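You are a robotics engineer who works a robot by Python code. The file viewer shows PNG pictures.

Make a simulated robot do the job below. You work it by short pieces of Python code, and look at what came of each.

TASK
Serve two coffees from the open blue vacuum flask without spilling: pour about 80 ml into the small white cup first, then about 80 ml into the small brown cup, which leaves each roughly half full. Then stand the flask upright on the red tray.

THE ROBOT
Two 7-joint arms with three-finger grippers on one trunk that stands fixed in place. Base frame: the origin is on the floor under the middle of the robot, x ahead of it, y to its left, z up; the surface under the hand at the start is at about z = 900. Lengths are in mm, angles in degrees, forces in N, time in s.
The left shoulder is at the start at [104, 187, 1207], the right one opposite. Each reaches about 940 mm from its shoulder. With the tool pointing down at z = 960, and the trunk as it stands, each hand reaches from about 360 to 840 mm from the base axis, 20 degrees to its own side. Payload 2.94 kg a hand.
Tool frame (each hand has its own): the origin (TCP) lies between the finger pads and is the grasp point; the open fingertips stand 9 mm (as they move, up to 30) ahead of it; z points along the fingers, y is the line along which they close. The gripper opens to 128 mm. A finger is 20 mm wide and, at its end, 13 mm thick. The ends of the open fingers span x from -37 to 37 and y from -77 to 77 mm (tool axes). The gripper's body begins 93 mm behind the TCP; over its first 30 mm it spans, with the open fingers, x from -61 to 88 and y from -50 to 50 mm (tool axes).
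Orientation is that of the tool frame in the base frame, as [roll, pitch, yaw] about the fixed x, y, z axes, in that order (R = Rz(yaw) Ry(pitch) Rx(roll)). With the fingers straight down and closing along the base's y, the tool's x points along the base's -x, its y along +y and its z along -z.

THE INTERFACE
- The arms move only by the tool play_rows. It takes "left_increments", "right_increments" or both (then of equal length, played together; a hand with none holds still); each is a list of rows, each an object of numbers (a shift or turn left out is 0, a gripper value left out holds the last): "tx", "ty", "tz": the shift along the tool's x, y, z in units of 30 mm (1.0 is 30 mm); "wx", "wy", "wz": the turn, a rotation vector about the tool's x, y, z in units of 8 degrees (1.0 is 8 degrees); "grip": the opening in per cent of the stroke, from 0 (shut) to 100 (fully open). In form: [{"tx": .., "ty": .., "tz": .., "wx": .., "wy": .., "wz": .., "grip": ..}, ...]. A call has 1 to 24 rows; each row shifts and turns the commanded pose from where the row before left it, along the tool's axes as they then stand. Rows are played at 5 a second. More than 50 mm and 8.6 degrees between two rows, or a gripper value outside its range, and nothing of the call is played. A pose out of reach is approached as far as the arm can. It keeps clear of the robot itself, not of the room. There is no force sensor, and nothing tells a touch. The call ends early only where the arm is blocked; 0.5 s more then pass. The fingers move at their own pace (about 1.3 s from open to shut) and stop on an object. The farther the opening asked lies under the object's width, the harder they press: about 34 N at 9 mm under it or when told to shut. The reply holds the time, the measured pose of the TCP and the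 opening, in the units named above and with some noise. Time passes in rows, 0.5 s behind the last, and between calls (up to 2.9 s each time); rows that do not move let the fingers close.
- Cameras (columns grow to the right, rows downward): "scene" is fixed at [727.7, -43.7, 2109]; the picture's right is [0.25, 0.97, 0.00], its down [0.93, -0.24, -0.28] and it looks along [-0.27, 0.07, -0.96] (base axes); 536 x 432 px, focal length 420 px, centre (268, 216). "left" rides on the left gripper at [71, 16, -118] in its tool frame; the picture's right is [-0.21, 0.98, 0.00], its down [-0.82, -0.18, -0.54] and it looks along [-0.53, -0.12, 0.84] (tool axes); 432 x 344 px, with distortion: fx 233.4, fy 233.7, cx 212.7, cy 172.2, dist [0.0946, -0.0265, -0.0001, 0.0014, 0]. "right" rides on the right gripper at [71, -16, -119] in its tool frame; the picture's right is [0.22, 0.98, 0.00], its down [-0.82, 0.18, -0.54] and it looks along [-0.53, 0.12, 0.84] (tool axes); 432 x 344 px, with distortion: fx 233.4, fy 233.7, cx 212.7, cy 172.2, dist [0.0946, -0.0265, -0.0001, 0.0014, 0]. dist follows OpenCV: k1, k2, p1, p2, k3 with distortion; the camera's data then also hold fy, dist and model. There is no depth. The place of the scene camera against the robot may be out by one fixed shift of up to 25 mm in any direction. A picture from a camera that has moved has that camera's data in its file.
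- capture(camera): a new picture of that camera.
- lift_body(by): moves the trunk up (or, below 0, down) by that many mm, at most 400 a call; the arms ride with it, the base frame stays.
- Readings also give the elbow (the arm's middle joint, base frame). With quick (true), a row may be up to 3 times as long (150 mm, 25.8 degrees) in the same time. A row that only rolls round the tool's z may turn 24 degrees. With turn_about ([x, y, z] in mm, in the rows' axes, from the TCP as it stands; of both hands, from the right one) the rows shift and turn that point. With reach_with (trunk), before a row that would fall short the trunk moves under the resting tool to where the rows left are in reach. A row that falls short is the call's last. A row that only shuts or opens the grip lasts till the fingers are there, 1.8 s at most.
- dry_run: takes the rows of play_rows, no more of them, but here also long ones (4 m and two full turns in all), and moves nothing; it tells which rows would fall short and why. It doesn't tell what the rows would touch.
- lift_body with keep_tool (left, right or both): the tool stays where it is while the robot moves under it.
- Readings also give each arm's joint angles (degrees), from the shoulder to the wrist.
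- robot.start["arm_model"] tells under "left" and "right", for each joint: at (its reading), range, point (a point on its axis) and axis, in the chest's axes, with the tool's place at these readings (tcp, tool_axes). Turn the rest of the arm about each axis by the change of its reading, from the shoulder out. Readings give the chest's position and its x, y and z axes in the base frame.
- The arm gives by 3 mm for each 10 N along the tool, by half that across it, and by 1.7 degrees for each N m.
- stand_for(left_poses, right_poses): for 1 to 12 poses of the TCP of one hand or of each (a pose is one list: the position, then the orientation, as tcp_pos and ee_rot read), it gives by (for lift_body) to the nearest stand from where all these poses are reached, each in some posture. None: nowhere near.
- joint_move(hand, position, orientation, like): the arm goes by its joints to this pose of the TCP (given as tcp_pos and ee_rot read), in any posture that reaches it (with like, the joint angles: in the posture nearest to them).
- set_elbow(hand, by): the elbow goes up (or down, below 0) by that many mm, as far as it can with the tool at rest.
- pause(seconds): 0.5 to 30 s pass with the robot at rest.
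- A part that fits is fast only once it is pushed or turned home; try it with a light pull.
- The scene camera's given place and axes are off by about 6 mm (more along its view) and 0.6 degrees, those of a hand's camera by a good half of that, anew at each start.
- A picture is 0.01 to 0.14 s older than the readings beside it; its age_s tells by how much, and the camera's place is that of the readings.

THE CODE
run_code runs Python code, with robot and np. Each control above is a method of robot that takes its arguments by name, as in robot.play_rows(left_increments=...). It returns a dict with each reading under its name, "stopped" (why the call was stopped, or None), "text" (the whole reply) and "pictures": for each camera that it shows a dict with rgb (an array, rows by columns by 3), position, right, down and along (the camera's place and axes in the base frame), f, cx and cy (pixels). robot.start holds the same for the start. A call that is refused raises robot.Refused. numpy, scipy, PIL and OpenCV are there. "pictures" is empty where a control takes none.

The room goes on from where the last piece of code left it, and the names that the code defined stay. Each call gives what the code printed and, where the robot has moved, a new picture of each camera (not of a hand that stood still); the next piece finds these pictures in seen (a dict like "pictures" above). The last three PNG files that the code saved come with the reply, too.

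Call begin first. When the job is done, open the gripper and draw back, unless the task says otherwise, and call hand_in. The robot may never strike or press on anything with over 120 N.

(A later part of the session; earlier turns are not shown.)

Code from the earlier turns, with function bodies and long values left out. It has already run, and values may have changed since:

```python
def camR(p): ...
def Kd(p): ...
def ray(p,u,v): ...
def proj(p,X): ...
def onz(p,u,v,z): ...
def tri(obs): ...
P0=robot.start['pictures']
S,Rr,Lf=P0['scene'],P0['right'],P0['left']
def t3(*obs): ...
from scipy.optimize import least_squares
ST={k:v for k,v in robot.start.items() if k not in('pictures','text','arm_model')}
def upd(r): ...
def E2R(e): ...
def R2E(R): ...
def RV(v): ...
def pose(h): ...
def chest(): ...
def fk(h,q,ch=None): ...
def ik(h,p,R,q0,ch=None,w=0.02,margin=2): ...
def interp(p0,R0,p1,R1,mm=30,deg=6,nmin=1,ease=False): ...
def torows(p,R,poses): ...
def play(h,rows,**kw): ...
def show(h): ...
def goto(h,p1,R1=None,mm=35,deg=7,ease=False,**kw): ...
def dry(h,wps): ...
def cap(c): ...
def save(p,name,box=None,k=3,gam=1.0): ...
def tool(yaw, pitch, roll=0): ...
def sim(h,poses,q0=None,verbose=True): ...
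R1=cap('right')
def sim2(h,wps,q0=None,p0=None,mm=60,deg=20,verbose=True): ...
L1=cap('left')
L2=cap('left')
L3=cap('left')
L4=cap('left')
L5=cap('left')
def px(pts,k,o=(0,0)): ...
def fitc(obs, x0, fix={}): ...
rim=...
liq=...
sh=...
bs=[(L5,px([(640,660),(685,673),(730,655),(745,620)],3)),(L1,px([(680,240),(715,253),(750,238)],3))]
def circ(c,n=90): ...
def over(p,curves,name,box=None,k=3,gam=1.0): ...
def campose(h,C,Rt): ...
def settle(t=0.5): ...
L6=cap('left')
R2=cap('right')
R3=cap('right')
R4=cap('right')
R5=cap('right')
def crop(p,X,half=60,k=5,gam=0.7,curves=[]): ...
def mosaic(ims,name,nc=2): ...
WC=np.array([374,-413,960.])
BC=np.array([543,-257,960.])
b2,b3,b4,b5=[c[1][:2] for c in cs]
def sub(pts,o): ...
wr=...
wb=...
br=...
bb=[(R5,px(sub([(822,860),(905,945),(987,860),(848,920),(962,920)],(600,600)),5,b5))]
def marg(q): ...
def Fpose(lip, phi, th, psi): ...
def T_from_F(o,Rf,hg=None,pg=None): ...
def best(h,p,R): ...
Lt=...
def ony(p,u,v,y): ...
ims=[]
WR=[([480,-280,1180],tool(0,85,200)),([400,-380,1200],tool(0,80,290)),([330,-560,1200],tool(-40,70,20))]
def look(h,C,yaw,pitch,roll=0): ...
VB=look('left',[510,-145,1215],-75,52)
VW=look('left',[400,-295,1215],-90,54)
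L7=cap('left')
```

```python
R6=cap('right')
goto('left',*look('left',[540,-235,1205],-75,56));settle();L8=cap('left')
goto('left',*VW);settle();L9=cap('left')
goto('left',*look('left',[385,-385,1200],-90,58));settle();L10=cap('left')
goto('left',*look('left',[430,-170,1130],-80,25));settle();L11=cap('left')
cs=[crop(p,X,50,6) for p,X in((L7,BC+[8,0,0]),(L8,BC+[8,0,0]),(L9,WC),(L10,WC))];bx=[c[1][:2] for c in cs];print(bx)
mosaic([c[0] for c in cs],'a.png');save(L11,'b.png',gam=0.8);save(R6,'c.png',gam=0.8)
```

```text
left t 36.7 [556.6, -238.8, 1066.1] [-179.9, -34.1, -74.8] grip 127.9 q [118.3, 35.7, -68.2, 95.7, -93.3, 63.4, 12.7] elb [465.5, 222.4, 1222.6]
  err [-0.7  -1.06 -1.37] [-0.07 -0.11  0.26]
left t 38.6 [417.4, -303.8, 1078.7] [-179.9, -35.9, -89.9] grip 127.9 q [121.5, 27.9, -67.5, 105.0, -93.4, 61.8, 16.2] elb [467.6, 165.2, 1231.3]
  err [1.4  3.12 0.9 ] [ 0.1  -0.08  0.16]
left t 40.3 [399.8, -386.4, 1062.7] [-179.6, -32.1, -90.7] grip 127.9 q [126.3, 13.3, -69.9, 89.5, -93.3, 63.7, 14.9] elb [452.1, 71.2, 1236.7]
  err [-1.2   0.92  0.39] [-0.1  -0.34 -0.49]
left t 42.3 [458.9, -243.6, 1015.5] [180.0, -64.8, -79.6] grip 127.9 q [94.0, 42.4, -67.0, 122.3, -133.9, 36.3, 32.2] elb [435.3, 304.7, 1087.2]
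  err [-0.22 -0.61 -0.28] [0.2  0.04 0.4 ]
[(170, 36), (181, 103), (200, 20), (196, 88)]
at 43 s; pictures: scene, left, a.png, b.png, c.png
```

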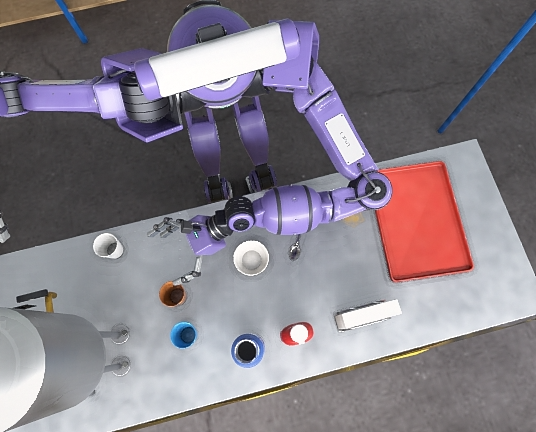

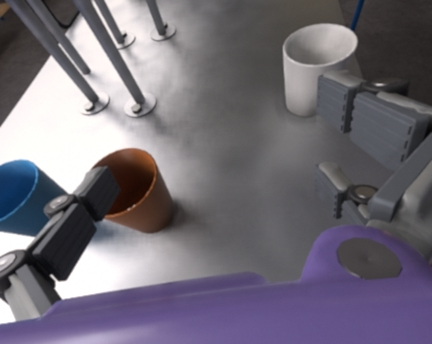

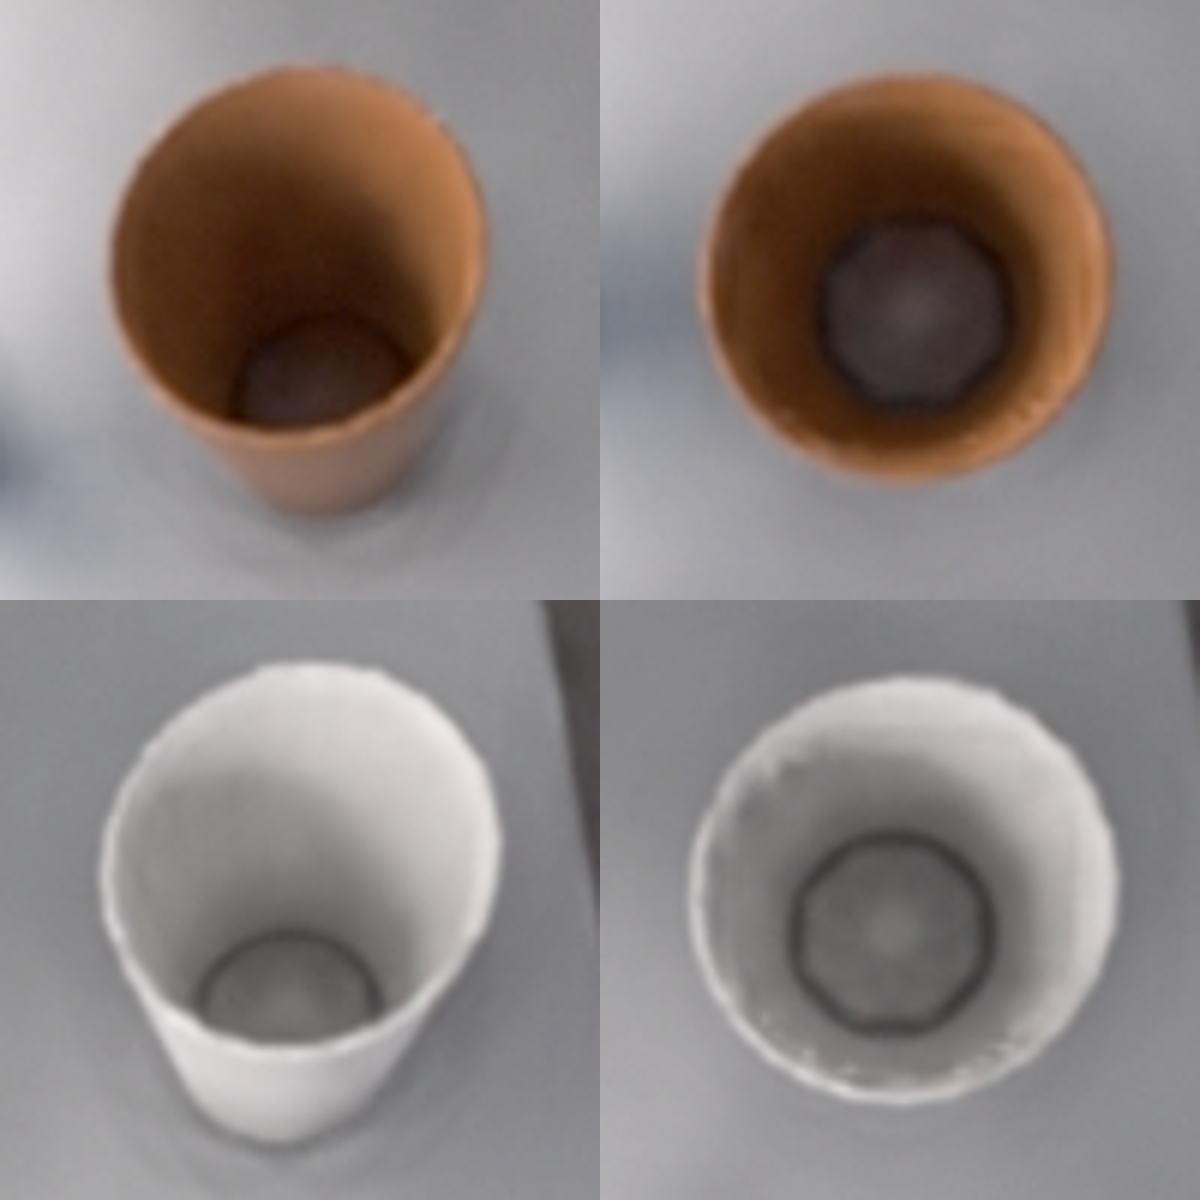

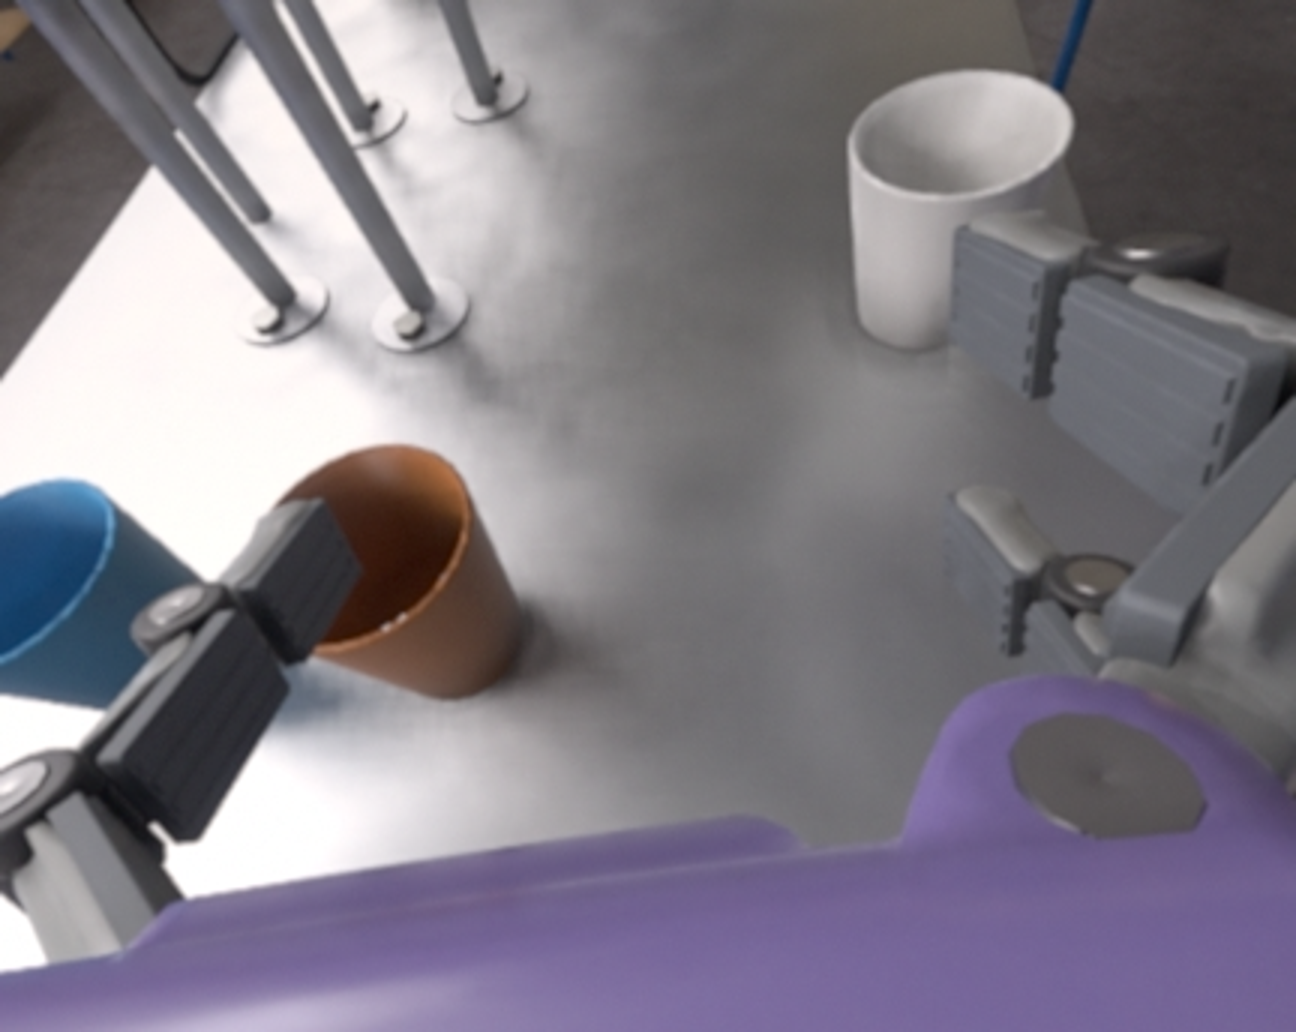

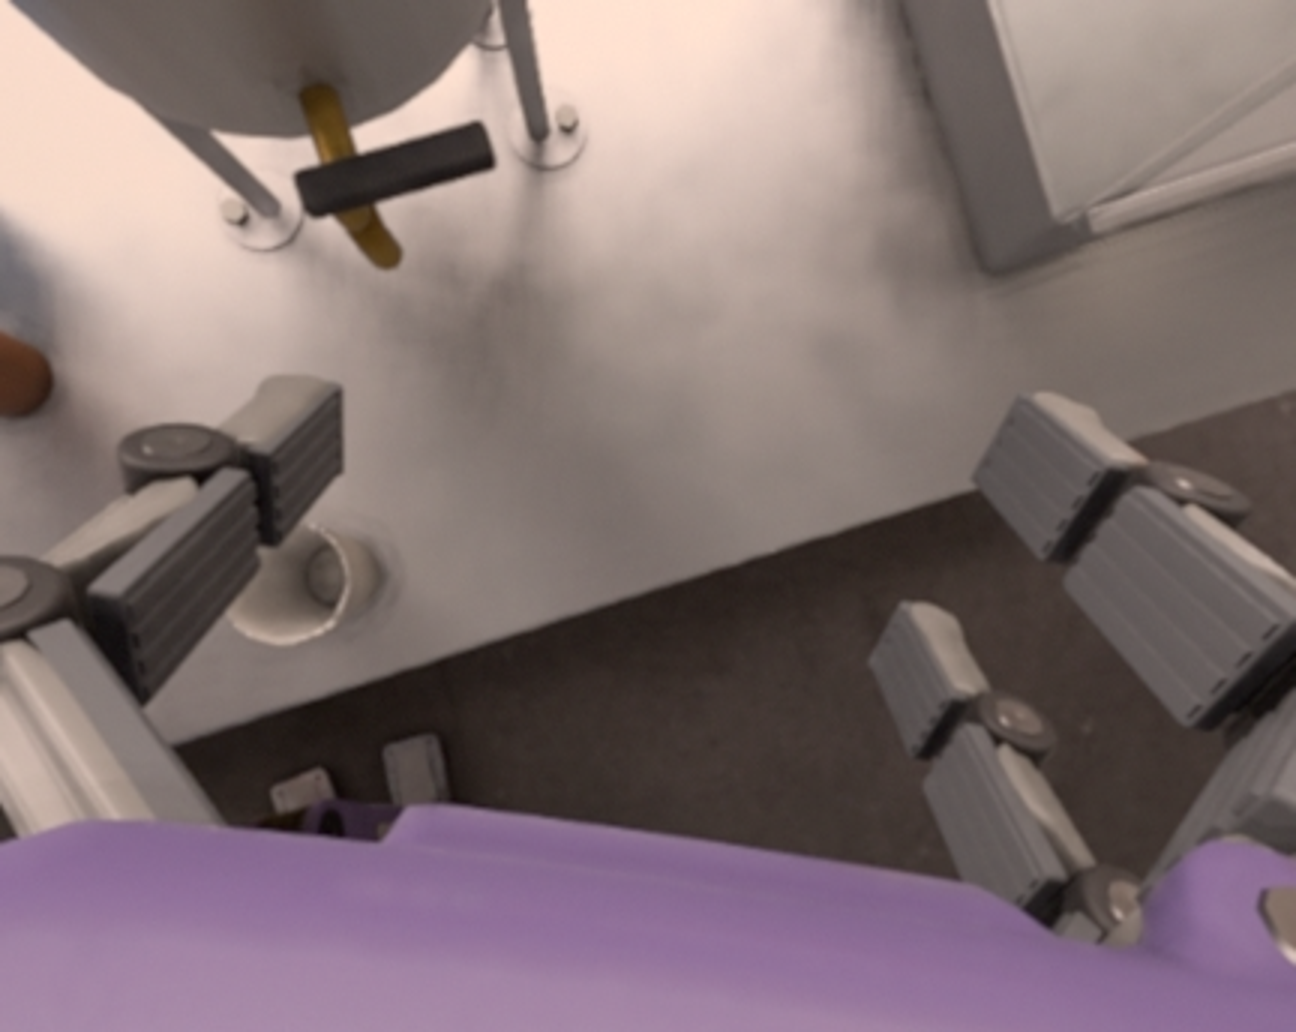

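```python
goto('left',[450,-200,1120],tool(-75,45,0))
def mz(pts,i,k=6,w=600): return px(sub(pts,((i%2)*w,(i//2)*w)),k,bx[i])
br2=br+[(L7,mz([(108,270),(310,62),(490,245),(275,445),(165,125),(440,112),(440,372),(150,385)],0)),
 (L8,mz([(700,280),(915,70),(1117,275),(905,487),(760,135),(1060,130),(1055,425),(760,428)],1)),
 (L11,px([(395,443),(470,515),(385,635),(325,655),(310,473),(450,465)],3)),
 (L1,px([(1200,75),(1255,130),(1165,212),(1117,155)],3)),
 (S,px([(712,680),(820,565),(800,778)],8,(70,210)))]
wr2=wr+[(L9,mz([(100,880),(310,660),(504,850),(285,1058),(165,730),(450,715),(450,975),(150,1000)],2)),
 (L10,mz([(688,895),(915,675),(1120,880),(900,1106),(755,738),(1065,745),(1055,1040),(750,1043)],3)),
 (L11,px([(848,145),(975,68),(1075,125),(935,203),(885,92),(1040,178)],3)),
 (S,px([(184,285),(230,372),(225,210),(280,383)],8,(70,210)))]
bb2=bb+[(L7,mz([(238,400),(270,338),(325,316),(385,335),(408,365)],0)),(L8,mz([(818,315),(915,220),(1010,315),(910,408),(848,247),(983,248),(980,382),(845,380)],1))]
wb2=wb+[(L9,mz([(203,1000),(235,952),(292,935),(350,955),(378,1000)],2)),(L10,mz([(795,935),(893,838),(990,930),(893,1030),(825,867),(962,865),(960,1000),(825,1002)],3))]
bo2=[(L11,px([(455,698),(505,675),(523,630),(410,690)],3)),(R4,px(sub([(315,712),(260,733),(372,735)],(0,600)),5,b4)),(L7,mz([(315,518),(370,502),(270,503)],0))]
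wo2=[(L11,px([(862,328),(905,348),(945,342)],3)),(L9,mz([(275,1143),(205,1115),(345,1115)],2)),(R3,px(sub([(945,78),(1020,115),(1055,175)],(600,0)),5,b3))]
rimS=rim+[(S,px([(333,460),(420,372),(512,460),(420,553)],9,(200,300))[:0])]
CIR=dict(wr=(wr2,[377,-413,972,34]),br=(br2,[551,-256,972,34]),wb=(wb2,[903,20]),bb=(bb2,[903,20]),wo=(wo2,[900,24]),bo=(bo2,[900,24]),
 fr=(rim,[740,-88,1152,22]),fl=(liq,[1042,27]),fs=(sh,[1089,37]),fb=(bs,[900,36]))
def which(p):
    for n,L in(('left',[Lf,L1,L2,L3,L4,L5,L6,L7,L8,L9,L10,L11]),('right',[Rr,R1,R2,R3,R4,R5,R6])):
        if any(p is x for x in L): return n
    return 'scene'
def corr(p,d):
    C=camR(p);q=dict(p);q['position']=np.array(p['position'])+C.T@d[:3];C2=RV(d[3:6]).T@C
    q['right'],q['down'],q['along']=C2;return q
def toolcam(h,p,tp,tR):
    q=dict(p);q['position']=tR.T@(np.array(p['position'])-tp);q['right'],q['down'],q['along']=camR(p)@tR;return q
TC={h:toolcam(h,P0[h],np.array(robot.start[h+'_tcp_pos']),E2R(robot.start[h+'_ee_rot'])) for h in('left','right')}
print([ (TC[h]['position'],camR(TC[h])) for h in TC])
FP={'left':px([(322,503),(360,572),(953,232),(950,340),(945,497),(945,565)],3),'right':px([(338,385),(343,468),(1025,397),(975,475),(903,605),(872,660)],3)}
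FX=np.array([[10,-64,9],[-10,-64,9],[37,64,9],[17,64,9],[-17,64,9],[-37,64,9.]])
th=np.linspace(0,2*np.pi,361)
def cres(p,a,pts):
    uv=proj(p,np.c_[a[0]+a[3]*np.cos(th),a[1]+a[3]*np.sin(th),0*th+a[2]]);out=[]
    for q in pts:
        d=np.linalg.norm(uv-q,axis=1);i=min(d.argmin(),359);t=uv[i+1]-uv[i];t/=np.linalg.norm(t)
        out.append(t[0]*(q[1]-uv[i][1])-t[1]*(q[0]-uv[i][0]))
    return out
def unpack(x):
    D={'left':x[:6],'right':x[6:12],'scene':x[12:18]};i=18;C={}
    for k,(o,a) in CIR.items():
        v=x[i:i+len(a)];i+=len(a);C[k]=v if len(a)==4 else np.r_[C[k[0]+'r'][:2],v]
    return D,C
def fba(x):
    D,C=unpack(x);r=[]
    for k,(o,a) in CIR.items():
        for p,pts in o: r+=list(np.array(cres(corr(p,D[which(p)]),C[k],pts))/(0.5 if k[1]=='r' else 1.0))
    for h in FP: r+=list((proj(corr(TC[h],D[h]),FX)-np.array(FP[h])).ravel()/2.0)
    r+=list(x[:3]/2.5)+list(x[3:6]/.3)+list(x[6:9]/2.5)+list(x[9:12]/.3)+list(x[12:15]/12)+list(x[15:18]/.5)
    r+=[(C['wo'][2]-C['bo'][2])/0.5,(C['wo'][2]-C['fb'][2])/1,(C['fb'][3]-36)/1]
    return np.array(r)
x0=np.r_[np.zeros(18),np.concatenate([a for o,a in CIR.values()])].astype(float)
sol=least_squares(fba,x0,loss='soft_l1',x_scale=1.0,diff_step=None,max_nfev=30)
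D,CC=unpack(sol.x);print(D);print(CC,np.sqrt(np.mean(sol.fun**2)),np.sqrt(np.mean(fba(x0)**2)))
for h in FP: print(proj(corr(TC[h],D[h]),FX)-np.array(FP[h]))
print('box',onz(R6,985/3,275/3,900),onz(R6,905/3,0,900))
```

```text
left t 44.7 [448.3, -203.3, 1119.9] [-180.0, -44.9, -74.9] grip 127.9 q [118.3, 47.0, -63.4, 123.2, -101.8, 58.4, 34.3] elb [452.4, 287.6, 1239.0]
  err [-1.7 -3.3 -0.1] [0.1  0.03 0.1 ]
[(array([  71.5 ,   14.41, -117.78]), array([[-0.21,  0.98,  0.  ],
       [-0.82, -0.18, -0.54],
       [-0.53, -0.12,  0.84]])), (array([  71.76,  -17.21, -118.79]), array([[ 0.22,  0.98,  0.  ],
       [-0.82,  0.18, -0.54],
       [-0.53,  0.12,  0.84]]))]
{'left': array([ 2.35,  0.48, -2.39,  0.06,  0.2 , -0.16]), 'right': array([-1.89, -1.96, -6.32, -0.11, -0.36, -0.38]), 'scene': array([ 2.47, -0.03,  1.37,  0.01,  0.06,  0.07])}
{'wr': array([ 371.1 , -412.95,  973.63,   34.29]), 'br': array([ 547.5 , -260.31,  973.44,   33.93]), 'wb': array([ 371.1 , -412.95,  903.03,   20.31]), 'bb': array([ 547.5 , -260.31,  904.51,   20.21]), 'wo': array([ 371.1 , -412.95,  900.78,   25.59]), 'bo': array([ 547.5 , -260.31,  900.78,   24.75]), 'fr': array([ 737.28,  -90.08, 1152.6 ,   22.07]), 'fl': array([ 737.28,  -90.08, 1049.81,   26.46]), 'fs': array([ 737.28,  -90.08, 1089.86,   37.  ]), 'fb': array([737.28, -90.08, 900.96,  36.13])} 1.144008674264537 2.945985732920453
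[[ 1.64 -2.54]
 [ 2.27 -0.86]
 [ 1.34 -2.73]
 [ 0.61 -0.4 ]
 [ 0.55 -1.01]
 [ 0.01  1.19]]
[[ 6.43  1.5 ]
 [ 4.72  2.46]
 [-1.4   0.35]
 [-1.36  3.17]
 [-0.02 -0.01]
 [-0.63  1.47]]
box [ 427.3 -876.3  900. ] [ 612.25 -879.02  900.  ]
at 45 s; pictures: scene, left
```

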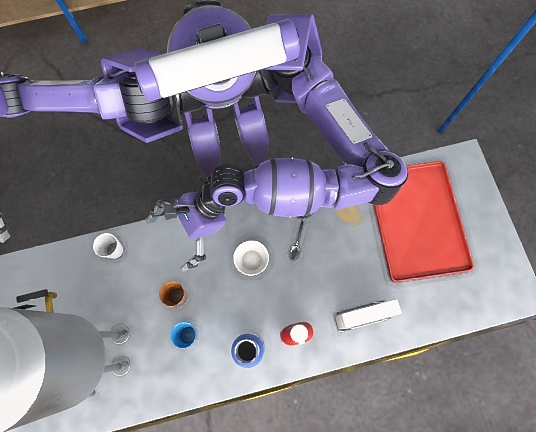

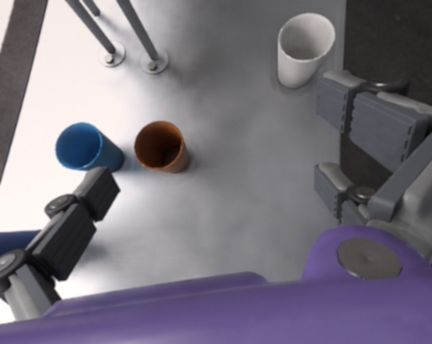

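```python
goto('left',[480,60,1230],tool(-60,45,0));goto('left',[520,200,1250],tool(-45,45,0))
WCc=np.array([371.5,-413.]);BCc=np.array([548,-259.5]);FC=np.array([737.5,-89.5])
OBS=dict(white=(371,-413,35,900,975),brown=(548,-260,35,900,975),blue=(657,-250,36,900,977),bowl=(497,-31,52,900,948),ket=(729,32,45,900,1050),ketcap=(729,33,22,1050,1105),
 lid=(378,152,36,900,965),urn=(652,-530,122,1040,1450),leg1=(607,-436,14,900,1050),leg3=(611,-619,14,900,1050),tap=(492,-528,16,1040,1112),tap2=(518,-527,14,1070,1100),lever=(491,-562,16,1090,1112),lever2=(491,-590,16,1090,1112),
 nap=(735,205,35,900,1030),nap2=(735,265,35,900,1030),box=(560,-1010,170,900,1300))
FLASKOBS=dict(flask=(737.5,-89.5,37,900,1098),neck=(737.5,-89.5,27,1098,1153))
def handsph(w=128):
    s=[];y=w/2+6.5;tip=9+21*(1-(w/128)**2)
    for x,sg in((0,-1),(27,1),(-27,1)):
        for z in(tip-8,tip-20,tip-32): s.append((x,sg*(y+(3 if z<tip-25 else 0)),z,11))
        for t in(0.25,0.5,0.75,1): s.append((x,sg*((y+8)*(1-t)+t*52),(tip-32)*(1-t)-95*t,18))
    for x in(-40,0,35,68):
        for y in(-30,0,30): s.append((x,y,-113,24))
    s+=[(85,0,-135,30),(0,0,-155,50),(0,0,-195,48),(0,0,-238,58)]
    return np.array(s,float)
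def armsph(h,q):
    pts=fk(h,q)[2];sh,el,wr=pts[1],pts[3],pts[5];s=[]
    for t,r in((.15,55),(.3,75),(.45,75),(.6,60),(.8,55),(1,68)): s.append(np.r_[wr+(el-wr)*t,r])
    for t in(.2,.4,.6): s.append(np.r_[el+(sh-el)*t,62])
    return np.array(s)
def flasksph(o,Rf):
    s=[]
    for z,r in[(-d,27) for d in(0,15,30,45)]+[(-d,37) for d in np.linspace(60,252,11)]:
        for a in np.linspace(0,2*np.pi,16,endpoint=False): s.append(np.r_[o+Rf@[r*np.cos(a),r*np.sin(a),z],0])
    return np.array(s)
def W(sph,p,R): return np.c_[sph[:,:3]@R.T+p,sph[:,3]]
def clear(sp,obs):
    out={}
    for k,(x,y,r,z0,z1) in obs.items():
        dr=np.hypot(sp[:,0]-x,sp[:,1]-y)-r;dz=np.maximum(z0-sp[:,2],sp[:,2]-z1)
        d=np.where((dr>0)|(dz>0),np.hypot(np.maximum(dr,0),np.maximum(dz,0)),np.maximum(dr,dz))-sp[:,3];out[k]=d.min()
    dx=302-sp[:,0];dz=sp[:,2]-900
    out['table']=(np.where(dx>0,np.hypot(dx,np.maximum(dz,0)),dz)-sp[:,3]).min()
    return out
def worst(d,n=3): return ' '.join(f'{k}:{v:.0f}' for k,v in sorted(d.items(),key=lambda x:x[1])[:n])
def chk(h,poses,q0=None,w=128,obs=None,fl=None,every=1):
    q=np.array(ST[h+'_joint angles'] if q0 is None else q0,float);obs=obs or OBS
    for i,(p,R) in enumerate(poses):
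        p=np.array(p,float);q,e,a=ik(h,p,R,q)
        if i%every and i!=len(poses)-1 and e<1: continue
        s=f'{p.round(0)} q{q.round(0)} e{e:.0f}/{a:.0f} elb{fk(h,q)[2][3].round(0)} | hand {worst(clear(W(handsph(w),p,R),obs),2)} | arm {worst(clear(armsph(h,q),obs),1)}'
        if fl: s+=' | fl '+worst(clear(flasksph(p+R@fl[0],R@fl[1]),obs),2)
        print(s)
    return q
def path(p0,wps,mm=60,deg=15):
    p,R=p0;ps=[]
    for a,b in wps:
        a=np.array(a,float);ps+=interp(p,R,a,b,mm,deg);p,R=a,b
    return ps
ALL={**OBS,**FLASKOBS}
for yaw,pg in((25,20),(35,20),(15,20)):
    Rg=tool(yaw,pg,0);G=np.r_[FC,1035]-8*Rg[:,2];hz=tool(yaw,0,0)[:,2]
    print(yaw,pg,G)
    chk('right',path(pose('right'),[([380,-400,1220],tool(0,55,0)),([560,-200,1180],tool(yaw,45,0)),(G-90*Rg[:,2],Rg),(G,Rg)],80),w=110,obs=ALL)
```

```text
left t 47.0 [478.7, 62.1, 1231.6] [-179.9, -45.3, -60.4] grip 127.9 q [112.5, 92.5, -45.0, 129.7, -67.0, 61.8, 12.4] elb [271.6, 500.7, 1288.7]
  err [-1.3  2.1  1.6] [-0.23 -0.21 -0.33]
left t 48.4 [520.9, 200.0, 1245.9] [-179.7, -44.9, -45.2] grip 127.9 q [104.4, 110.1, -43.5, 122.2, -60.4, 61.4, 2.0] elb [167.2, 532.2, 1303.2]
  err [ 0.9  0.  -4.1] [ 0.22 -0.08  0.01]
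25 20 [ 730.69  -92.68 1037.74]
[ 355. -533. 1221.] q[160. 145. -83. 122. -87. 104.  27.] e0/0 elb[  -5. -533. 1168.] | hand tap:142 urn:146 | arm urn:288
[ 367. -466. 1220.] q[162. 142. -84. 129. -82. 102.  29.] e0/0 elb[  10. -538. 1176.] | hand urn:136 tap:138 | arm urn:282
[ 380. -400. 1220.] q[163. 138. -85. 134. -77.  99.  31.] e0/0 elb[  34. -545. 1194.] | hand urn:123 tap:139 | arm urn:276
[ 425. -350. 1210.] q[162. 132. -91. 136. -80.  88.  33.] e0/0 elb[  61. -549. 1219.] | hand urn:97 tap:133 | arm urn:249
[ 470. -300. 1200.] q[160. 124. -96. 137. -83.  77.  35.] e0/0 elb[  95. -549. 1251.] | hand urn:94 tap:153 | arm urn:223
[ 515. -250. 1190.] q[ 157.  116. -101.  135.  -87.   66.   36.] e0/0 elb[ 138. -541. 1285.] | hand urn:108 leg1:169 | arm urn:192
[ 560. -200. 1180.] q[ 153.  106. -103.  131.  -90.   55.   36.] e0/0 elb[ 187. -524. 1314.] | hand urn:133 neck:170 | arm urn:163
[ 591. -176. 1143.] q[ 145.  103. -106.  134. -112.   42.   51.] e0/0 elb[ 208. -519. 1313.] | hand flask:128 neck:129 | arm urn:158
[ 623. -152. 1106.] q[ 131.   97. -103.  134. -143.   35.   75.] e0/0 elb[ 245. -509. 1301.] | hand flask:88 blue:91 | arm urn:149
[ 654. -128. 1069.] q[  87.   88.  -62.  130. -162.   40.   80.] e0/0 elb[ 281. -509. 1204.] | hand flask:50 blue:60 | arm white:126
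[ 692. -111. 1053.] q[  88.   81.  -63.  123. -162.   39.   77.] e0/0 elb[ 314. -489. 1180.] | hand flask:23 neck:38 | arm tap:112
[ 731.  -93. 1038.] q[  89.   74.  -64.  115. -162.   38.   74.] e0/0 elb[ 342. -466. 1160.] | hand ket:13 flask:14 | arm tap:86
35 20 [ 731.34  -93.81 1037.74]
[ 355. -533. 1221.] q[160. 145. -83. 122. -87. 104.  27.] e0/0 elb[  -5. -533. 1168.] | hand tap:142 urn:146 | arm urn:288
[ 367. -466. 1220.] q[162. 142. -84. 129. -82. 102.  29.] e0/0 elb[  10. -538. 1176.] | hand urn:136 tap:138 | arm urn:282
[ 380. -400. 1220.] q[163. 138. -85. 134. -77.  99.  31.] e0/0 elb[  34. -545. 1194.] | hand urn:123 tap:139 | arm urn:276
[ 425. -350. 1210.] q[162. 132. -92. 136. -78.  88.  30.] e0/0 elb[  59. -549. 1216.] | hand urn:95 tap:132 | arm urn:247
[ 470. -300. 1200.] q[161. 126. -98. 135. -80.  76.  27.] e0/0 elb[  91. -549. 1245.] | hand urn:94 tap:152 | arm urn:216
[ 515. -250. 1190.] q[ 158.  117. -103.  132.  -81.   63.   24.] e0/0 elb[ 131. -543. 1278.] | hand urn:106 leg1:166 | arm urn:183
[ 560. -200. 1180.] q[ 154.  108. -106.  127.  -80.   51.   17.] e0/0 elb[ 180. -528. 1309.] | hand urn:127 neck:159 | arm urn:147
[ 594. -181. 1143.] q[ 147.  105. -110.  129.  -95.   34.   26.] e0/0 elb[ 196. -524. 1307.] | hand neck:120 flask:125 | arm urn:136
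[ 628. -162. 1106.] q[ 132.  100. -106.  128. -126.   20.   51.] e0/0 elb[ 228. -517. 1299.] | hand flask:83 neck:88 | arm urn:121
[ 662. -142. 1069.] q[  97.   93.  -76.  124. -162.   19.   79.] e0/0 elb[ 264. -515. 1238.] | hand flask:50 blue:60 | arm urn:105
[ 697. -118. 1053.] q[  98.   86.  -77.  117. -162.   20.   77.] e0/0 elb[ 302. -496. 1219.] | hand flask:23 neck:38 | arm urn:93
[ 731.  -94. 1038.] q[  99.   79.  -78.  110. -162.   20.   76.] e0/0 elb[ 337. -472. 1202.] | hand flask:14 ket:21 | arm urn:82
15 20 [ 730.24  -91.45 1037.74]
[ 355. -533. 1221.] q[160. 145. -83. 122. -87. 104.  27.] e0/0 elb[  -5. -533. 1168.] | hand tap:142 urn:146 | arm urn:288
[ 367. -466. 1220.] q[162. 142. -84. 129. -82. 102.  29.] e0/0 elb[  10. -538. 1176.] | hand urn:136 tap:138 | arm urn:282
[ 380. -400. 1220.] q[163. 138. -85. 134. -77.  99.  31.] e0/0 elb[  34. -545. 1194.] | hand urn:123 tap:139 | arm urn:276
[ 425. -350. 1210.] q[161. 131. -90. 137. -81.  89.  36.] e0/0 elb[  63. -549. 1223.] | hand urn:98 tap:135 | arm urn:251
[ 470. -300. 1200.] q[159. 123. -95. 138. -86.  79.  42.] e0/0 elb[ 102. -548. 1258.] | hand urn:95 tap:154 | arm urn:226
[ 515. -250. 1190.] q[156. 113. -99. 137. -92.  69.  47.] e0/0 elb[ 149. -538. 1294.] | hand urn:111 leg1:172 | arm urn:199
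[ 560. -200. 1180.] q[ 152.  103. -101.  134.  -98.   61.   53.] e0/0 elb[ 202. -517. 1323.] | hand urn:138 neck:159 | arm urn:177
[ 590. -171. 1143.] q[ 143.   99. -103.  137. -121.   53.   70.] e0/0 elb[ 232. -508. 1321.] | hand flask:119 neck:122 | arm urn:175
[ 619. -142. 1106.] q[ 132.   92. -102.  137. -148.   52.   89.] e0/0 elb[ 277. -491. 1307.] | hand flask:81 neck:91 | arm urn:162
[ 649. -113. 1069.] q[  75.   75.  -45.  133. -162.   63.   74.] e0/0 elb[ 312. -485. 1128.] | hand flask:50 neck:61 | arm white:96
[ 689. -102. 1053.] q[  67.   61.  -32.  125. -162.   64.   57.] e0/0 elb[ 322. -447. 1041.] | hand flask:23 ket:33 | arm white:3
[ 730.  -91. 1038.] q[  67.   54.  -30.  116. -162.   61.   50.] e1/1 elb[ 336. -415. 1013.] | hand ket:7 flask:14 | arm white:-30
at 48 s; pictures: scene, left
```

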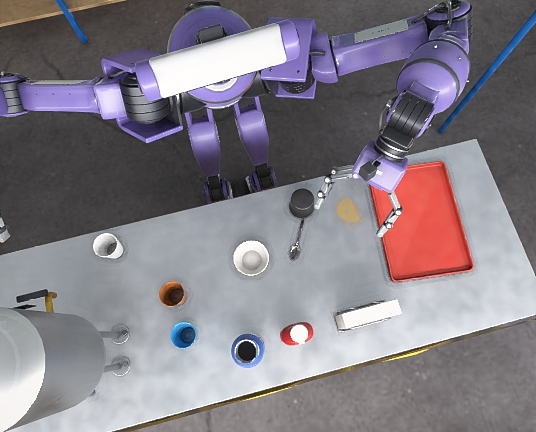

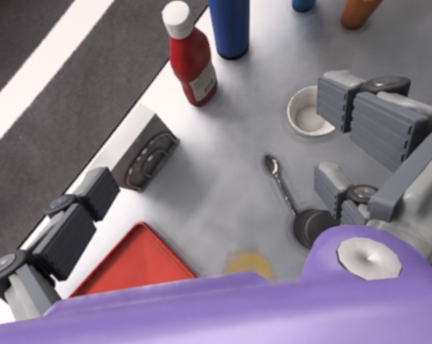

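```python
PG=20;GY=45;HG=1035
Rg=tool(GY,PG,0);G=np.r_[FC,HG]-8*Rg[:,2]
APP=[([380,-430,1220],tool(15,55,0)),([540,-260,1190],tool(GY,42,0)),(G-110*tool(GY,0,0)[:,2]+[0,0,25],Rg),(G,Rg)]
qg=chk('right',path(pose('right'),APP,80),w=112,obs=ALL)
# flask (mouth centre, frame) in the tool frame
Rf0=RV([0,0,GY]);FT=(Rg.T@(np.r_[FC,1152.6]-G),Rg.T@Rf0);print(FT)
def TF(o,Rf):
    R=Rf@FT[1].T;return np.array(o,float)-R@FT[0],R
def up(x,y,zb,yaw): return TF([x,y,zb+252],RV([0,0,yaw]))
def lipz(th): 
    t=np.radians(th);return max(997,932+252*np.cos(t)+15*np.sin(t)+75*max(0,1-th/60))
def pourpose(c,phi,th,psi=0,back=7,dz=0):
    d=np.array([np.cos(np.radians(phi)),np.sin(np.radians(phi))])
    return TF(*Fpose(np.r_[c-back*d,lipz(th)+dz],phi,th,psi))
print('carry')
CAR=[up(*FC,1010,GY),up(560,-220,1010,55),pourpose(WCc,65,0)]
q1=chk('right',path((G,Rg),CAR,90),qg,74,fl=FT)
print('tilt W')
q2=chk('right',[pourpose(WCc,65,t) for t in(15,30,45,60,70,75,80,86)],q1,74,fl=FT)
print('to B')
q3=chk('right',[pourpose(WCc,65,t) for t in(70,60,45,30)]+path(pourpose(WCc,65,30),[pourpose(BCc,0,30,-35)],60),q2,74,fl=FT)
q4=chk('right',[pourpose(BCc,0,t,-35*max(0,(70-t)/40)) for t in(45,60,70,75,80,88)],q3,74,fl=FT)
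print('to tray')
q5=chk('right',[pourpose(BCc,0,t,-35*max(0,(70-t)/40)) for t in(60,45,30)]+path(pourpose(BCc,0,30,-35),[up(560,-150,1010,60),up(560,150,1010,85),up(520,440,1010,95),up(520,440,903,95)],90),q4,74,fl=FT)
```

```text
50 | arm urn:128
[ 578. -231. 1148.] q[ 160.  114. -125.  122.  -65.   35.  -16.] e0/0 elb[ 149. -541. 1278.] | hand urn:82 leg1:131 | arm urn:112
[ 616. -202. 1105.] q[ 149.  106. -127.  121.  -54.   14.  -30.] e0/0 elb[ 192. -528. 1299.] | hand urn:77 blue:90 | arm urn:96
[ 654. -173. 1063.] q[ 147.   92. -140.  116.  -98.  -14.   15.] e0/0 elb[ 261. -493. 1323.] | hand blue:49 brown:65 | arm urn:75
[ 693. -134. 1050.] q[ 143.   82. -137.  110.  -82.  -18.    5.] e0/0 elb[ 317. -454. 1331.] | hand flask:31 neck:46 | arm urn:66
[ 732.  -95. 1038.] q[ 139.   72. -135.  104.  -76.  -20.    4.] e0/0 elb[ 362. -412. 1328.] | hand flask:15 ket:31 | arm urn:72
(array([110.51,   0.  , -32.22]), array([[ 0.34, -0.  ,  0.94],
       [-0.  , -1.  ,  0.  ],
       [ 0.94, -0.  , -0.34]]))
carry
[ 732.  -95. 1092.] q[ 145.   75. -133.  105.  -81.  -13.   11.] e0/0 elb[ 341. -423. 1348.] | hand ket:46 ketcap:56 | arm urn:73 | fl ket:40 table:55
[ 732.  -95. 1147.] q[ 156.   75. -140.  104.  -95.  -12.   30.] e0/0 elb[ 323. -415. 1385.] | hand ketcap:65 ket:91 | arm urn:78 | fl ket:40 ketcap:64
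[ 673. -139. 1147.] q[ 162.   87. -145.  112. -128.  -12.   54.] e0/0 elb[ 265. -469. 1369.] | hand urn:78 ketcap:126 | arm urn:73 | fl blue:57 ket:91
[ 615. -182. 1147.] q[ 163.  102. -145.  118. -162.  -15.   78.] e9/3 elb[ 203. -518. 1318.] | hand urn:66 blue:129 | arm urn:85 | fl blue:34 brown:51
[ 556. -226. 1147.] q[  59.  122.  -41.  121. -162.  -28.   82.] e0/0 elb[ 129. -519. 1342.] | hand urn:75 tap:109 | arm urn:112 | fl brown:35 blue:44
[ 506. -281. 1146.] q[  66.  131.  -58.  120. -155.  -43.   70.] e0/0 elb[  84. -502. 1375.] | hand urn:68 tap:97 | arm urn:139 | fl brown:34 blue:83
[ 456. -336. 1146.] q[  67.  138.  -69.  117. -155.  -57.   64.] e0/0 elb[  54. -487. 1393.] | hand tap:67 urn:75 | arm tap:169 | fl brown:53 white:60
[ 406. -391. 1145.] q[  68.  141.  -78.  111. -157.  -71.   59.] e0/0 elb[  37. -478. 1401.] | hand tap:61 lever:78 | arm lever:200 | fl white:33 table:108
[ 356. -446. 1144.] q[  68.  142.  -86.  103. -160.  -84.   55.] e0/0 elb[  30. -477. 1401.] | hand tap:76 lever:87 | arm lever2:232 | fl white:32 table:107
tilt W
[ 344. -472. 1132.] q[  51.  145.  -77.  100. -162.  -83.   52.] e5/1 elb[  64. -450. 1437.] | hand tap:86 lever:89 | arm lever2:244 | fl white:26 table:88
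[ 333. -495. 1111.] q[  36.  145.  -71.   95. -162.  -82.   46.] e22/6 elb[ 113. -439. 1447.] | hand tap:86 lever:93 | arm urn:230 | fl table:70 white:71
[ 325. -512. 1079.] q[  25.  145.  -68.   95. -162.  -75.   42.] e38/11 elb[ 150. -434. 1445.] | hand tap:81 lever:87 | arm urn:213 | fl table:51 white:81
[ 320. -523. 1039.] q[  17.  145.  -64.   98. -162.  -62.   40.] e54/16 elb[ 175. -431. 1440.] | hand white:75 tap:82 | arm lever2:189 | fl table:36 white:54
[ 319. -526. 1021.] q[  14.  145.  -63.  102. -162.  -51.   38.] e68/19 elb[ 183. -430. 1438.] | hand white:68 tap:81 | arm lever2:178 | fl white:32 table:39
[ 318. -527. 1010.] q[  14.  145.  -62.  106. -162.  -42.   37.] e75/20 elb[ 183. -430. 1438.] | hand white:65 tap:78 | arm lever2:174 | fl white:24 table:41
[ 319. -527. 1006.] q[  16.  145.  -63.  112. -162.  -32.   35.] e86/22 elb[ 178. -430. 1439.] | hand white:65 tap:76 | arm lever:176 | fl white:12 table:48
[ 319. -525. 1018.] q[ 51. 145. -53. 125. -68.  59. -55.] e0/0 elb[  75. -443. 1445.] | hand white:68 tap:73 | arm urn:175 | fl white:15 table:70
to B
[ 319. -526. 1021.] q[ 64. 145. -67. 119. -54.  57. -74.] e0/0 elb[  34. -457. 1425.] | hand white:68 tap:81 | arm urn:199 | fl white:32 table:39
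[ 320. -523. 1039.] q[ 75. 145. -74. 115. -46.  63. -83.] e0/0 elb[   6. -467. 1404.] | hand white:75 tap:82 | arm urn:217 | fl table:36 white:54
[ 325. -512. 1079.] q[ 89. 145. -81. 108. -36.  73. -89.] e0/0 elb[ -24. -482. 1368.] | hand tap:81 lever:87 | arm urn:242 | fl table:51 white:81
[ 333. -495. 1111.] q[ 96. 145. -86. 103. -24.  78. -94.] e0/0 elb[ -32. -491. 1347.] | hand tap:86 lever:93 | arm urn:259 | fl table:70 white:71
[ 359. -448. 1110.] q[ 96. 145. -84. 111. -23.  70. -82.] e0/0 elb[ -33. -489. 1349.] | hand tap:75 lever:87 | arm urn:241 | fl white:21 table:69
[ 384. -402. 1110.] q[ 94. 145. -80. 119. -21.  61. -71.] e0/0 elb[ -27. -487. 1356.] | hand tap:78 white:91 | arm urn:226 | fl white:-7 table:68
[ 409. -356. 1110.] q[ 90. 143. -75. 125. -21.  51. -59.] e0/0 elb[ -14. -488. 1365.] | hand white:92 tap:92 | arm urn:214 | fl white:-2 table:68
[ 434. -310. 1110.] q[ 85. 141. -67. 131. -21.  40. -46.] e0/0 elb[   7. -489. 1375.] | hand white:108 urn:110 | arm urn:205 | fl white:27 table:69
[ 459. -264. 1110.] q[ 75. 138. -54. 135. -22.  29. -31.] e0/0 elb[  40. -486. 1391.] | hand brown:96 urn:122 | arm urn:200 | fl table:70 brown:72
[ 439. -262. 1079.] q[ 53. 145. -34. 137. -31.  29.  -5.] e0/0 elb[  71. -437. 1450.] | hand brown:89 white:104 | arm urn:207 | fl table:51 brown:82
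[ 427. -261. 1039.] q[ 34. 145. -13. 134. -46.  39.  25.] e0/0 elb[ 137. -417. 1462.] | hand brown:68 white:78 | arm urn:195 | fl table:32 brown:55
[ 423. -259. 1021.] q[ 18. 145.   3. 129. -50.  51.  37.] e0/0 elb[ 190. -405. 1455.] | hand brown:67 white:73 | arm urn:178 | fl table:32 brown:32
[ 422. -259. 1010.] q[ 11. 145.   7. 125. -47.  54.  35.] e0/0 elb[ 212. -403. 1447.] | hand brown:65 white:70 | arm urn:162 | fl brown:24 table:32
[ 423. -259. 1006.] q[  6. 145.  11. 121. -44.  59.  32.] e0/0 elb[ 230. -401. 1438.] | hand brown:65 white:69 | arm urn:147 | fl brown:12 table:39
[ 425. -259. 1022.] q[ -0. 145.  18. 114. -39.  70.  29.] e0/0 elb[ 249. -399. 1427.] | hand brown:68 white:77 | arm urn:126 | fl brown:16 table:74
to tray
[ 427. -261. 1039.] q[  7. 106.  34. 133. -75.  76.  49.] e0/0 elb[ 157. -541. 1272.] | hand brown:68 white:78 | arm urn:174 | fl table:32 brown:55
[ 439. -262. 1079.] q[  8.  89.  44. 135. -78.  77.  36.] e0/0 elb[ 114. -561. 1174.] | hand brown:89 white:104 | arm tap:191 | fl table:51 brown:82
[ 459. -264. 1110.] q[ 11.  77.  46. 132. -76.  72.  16.] e0/0 elb[  97. -556. 1106.] | hand brown:96 urn:122 | arm white:175 | fl table:70 brown:72
[ 492. -228. 1122.] q[ 19.  77.  36. 131. -77.  63.   6.] e0/0 elb[ 126. -552. 1099.] | hand brown:97 urn:125 | arm tap:151 | fl brown:34 table:79
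[ 524. -192. 1135.] q[ 30.  75.  24. 127. -77.  57.  -5.] e0/0 elb[ 164. -541. 1081.] | hand brown:113 urn:119 | arm tap:122 | fl brown:24 bowl:87
[ 556. -157. 1147.] q[ 42.  69.  13. 123. -76.  56. -19.] e0/0 elb[ 212. -516. 1050.] | hand urn:95 brown:141 | arm white:92 | fl brown:52 blue:74
[ 557.  -82. 1147.] q[ 55.  65.   0. 123. -81.  56. -15.] e0/0 elb[ 268. -487. 1044.] | hand urn:126 ket:141 | arm white:47 | fl bowl:62 table:110
[ 558.   -7. 1147.] q[ 66.  58. -11. 121. -86.  57. -13.] e0/0 elb[ 324. -442. 1037.] | hand ket:102 ketcap:105 | arm white:-3 | fl bowl:62 ket:90
[ 559.   68. 1147.] q[ 75.  50. -19. 117. -89.  58. -13.] e0/0 elb[ 372. -387. 1034.] | hand ketcap:91 ket:98 | arm white:-9 | fl bowl:71 ket:92
[ 559.  143. 1147.] q[ 82.  41. -26. 110. -90.  59. -16.] e0/0 elb[ 408. -324. 1036.] | hand ketcap:96 ket:107 | arm white:19 | fl table:110 nap:111
[ 550.  215. 1147.] q[ 88.  33. -32. 105. -95.  57. -14.] e0/0 elb[ 430. -267. 1042.] | hand ketcap:124 nap:127 | arm brown:39 | fl table:110 nap:114
[ 540.  288. 1147.] q[ 93.  25. -36.  98. -98.  56. -14.] e0/0 elb[ 442. -206. 1052.] | hand nap2:132 nap:136 | arm brown:46 | fl table:110 nap2:126
[ 530.  360. 1147.] q[ 98.  16. -39.  88. -99.  54. -17.] e0/0 elb[ 445. -143. 1066.] | hand nap2:145 nap:158 | arm bowl:70 | fl table:110 nap2:157
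[ 521.  433. 1147.] q[103.   7. -40.  75. -98.  52. -23.] e0/0 elb[ 436.  -78. 1086.] | hand nap2:164 nap:184 | arm bowl:72 | fl table:110 nap2:205
[ 521.  433. 1094.] q[ 98.   6. -43.  75. -99.  49. -26.] e0/0 elb[ 426.  -84. 1054.] | hand nap2:135 table:152 | arm bowl:44 | fl table:56 nap2:205
[ 521.  433. 1040.] q[ 93.   5. -44.  74. -99.  46. -32.] e0/0 elb[ 413.  -87. 1024.] | hand table:99 nap2:119 | arm bowl:23 | fl table:3 nap2:205
at 48 s; pictures: none, as the robot has not moved
```

```python
GY=40
Rg=tool(GY,PG,0);G=np.r_[FC,HG]-8*Rg[:,2]
def now(h,w=None,obs=None,fl=None):
    p,R=pose(h);q=ST[h+'_joint angles'];obs=obs or OBS
    s='hand '+worst(clear(W(handsph(w or ST[h+'_grip_width']),p,R),obs))+' | arm '+worst(clear(armsph(h,q),obs))
    if fl: s+=' | fl '+worst(clear(flasksph(p+R@fl[0],R@fl[1]),obs))
    print('  clearance',s)
goto('right',[380,-430,1220],tool(10,55,0));now('right',obs=ALL)
goto('right',[560,-235,1190],tool(GY,42,0));now('right',obs=ALL)
```

```text
right t 50.3 [379.4, -430.0, 1221.7] [180.0, -35.0, 10.5] grip 128.0 q [150.5, 141.5, -78.5, 126.7, -70.2, 92.5, 10.8] elb [-3.9, -535.5, 1205.6]
  err [-0.6  0.   1.7] [-0.  -0.   0.5]
  clearance hand urn:107 tap:131 lever:139 | arm urn:273 white:306 tap:318
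right t 52.6 [558.5, -237.6, 1185.5] [-179.9, -48.1, 39.6] grip 128.0 q [142.4, 113.8, -95.7, 123.7, -69.1, 49.5, -0.5] elb [145.8, -538.4, 1288.6]
  err [-1.5 -2.6 -4.5] [ 0.12 -0.03 -0.33]
  clearance hand urn:83 leg1:155 brown:180 | arm urn:133 tap:205 lever:219
at 53 s; pictures: scene, right
```

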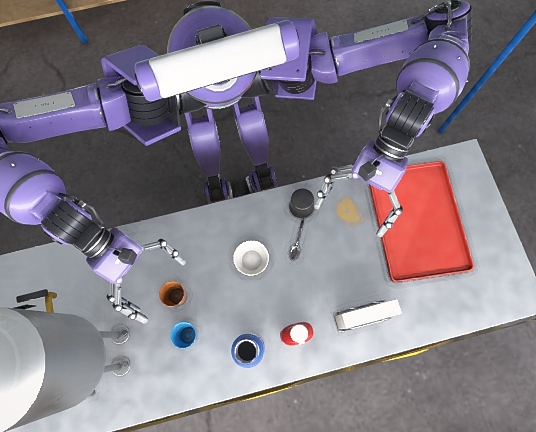

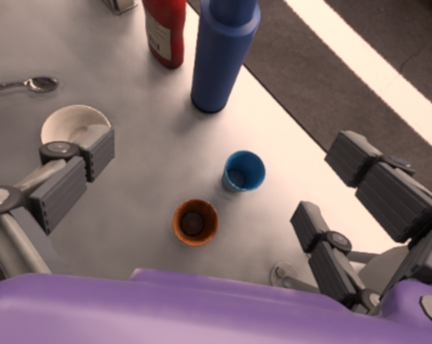

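```python
upd(robot.set_elbow(hand='right',by=-90));show('right');now('right',obs=ALL)
play('right',[{'grip':58}]);show('right')
A=cap('right');A2=cap('scene')
save(A,'a.png',gam=0.7);save(A2,'b.png',(70,210,220,360),7)
```

```text
right t 53.5 [559.0, -237.5, 1185.5] [-179.9, -48.1, 39.5] grip 128.0 q [148.7, 113.9, -101.3, 123.6, -69.7, 50.2, -0.2] elb [148.1, -539.4, 1285.9]
  clearance hand urn:83 leg1:155 brown:180 | arm urn:132 tap:203 lever:218
right t 54.7 [559.0, -237.5, 1185.4] [-179.8, -48.1, 39.3] grip 74.0 q [148.6, 113.9, -101.3, 123.6, -69.7, 50.2, -0.2] elb [148.1, -539.4, 1285.9]
at 55 s; pictures: scene, right, a.png, b.png
```

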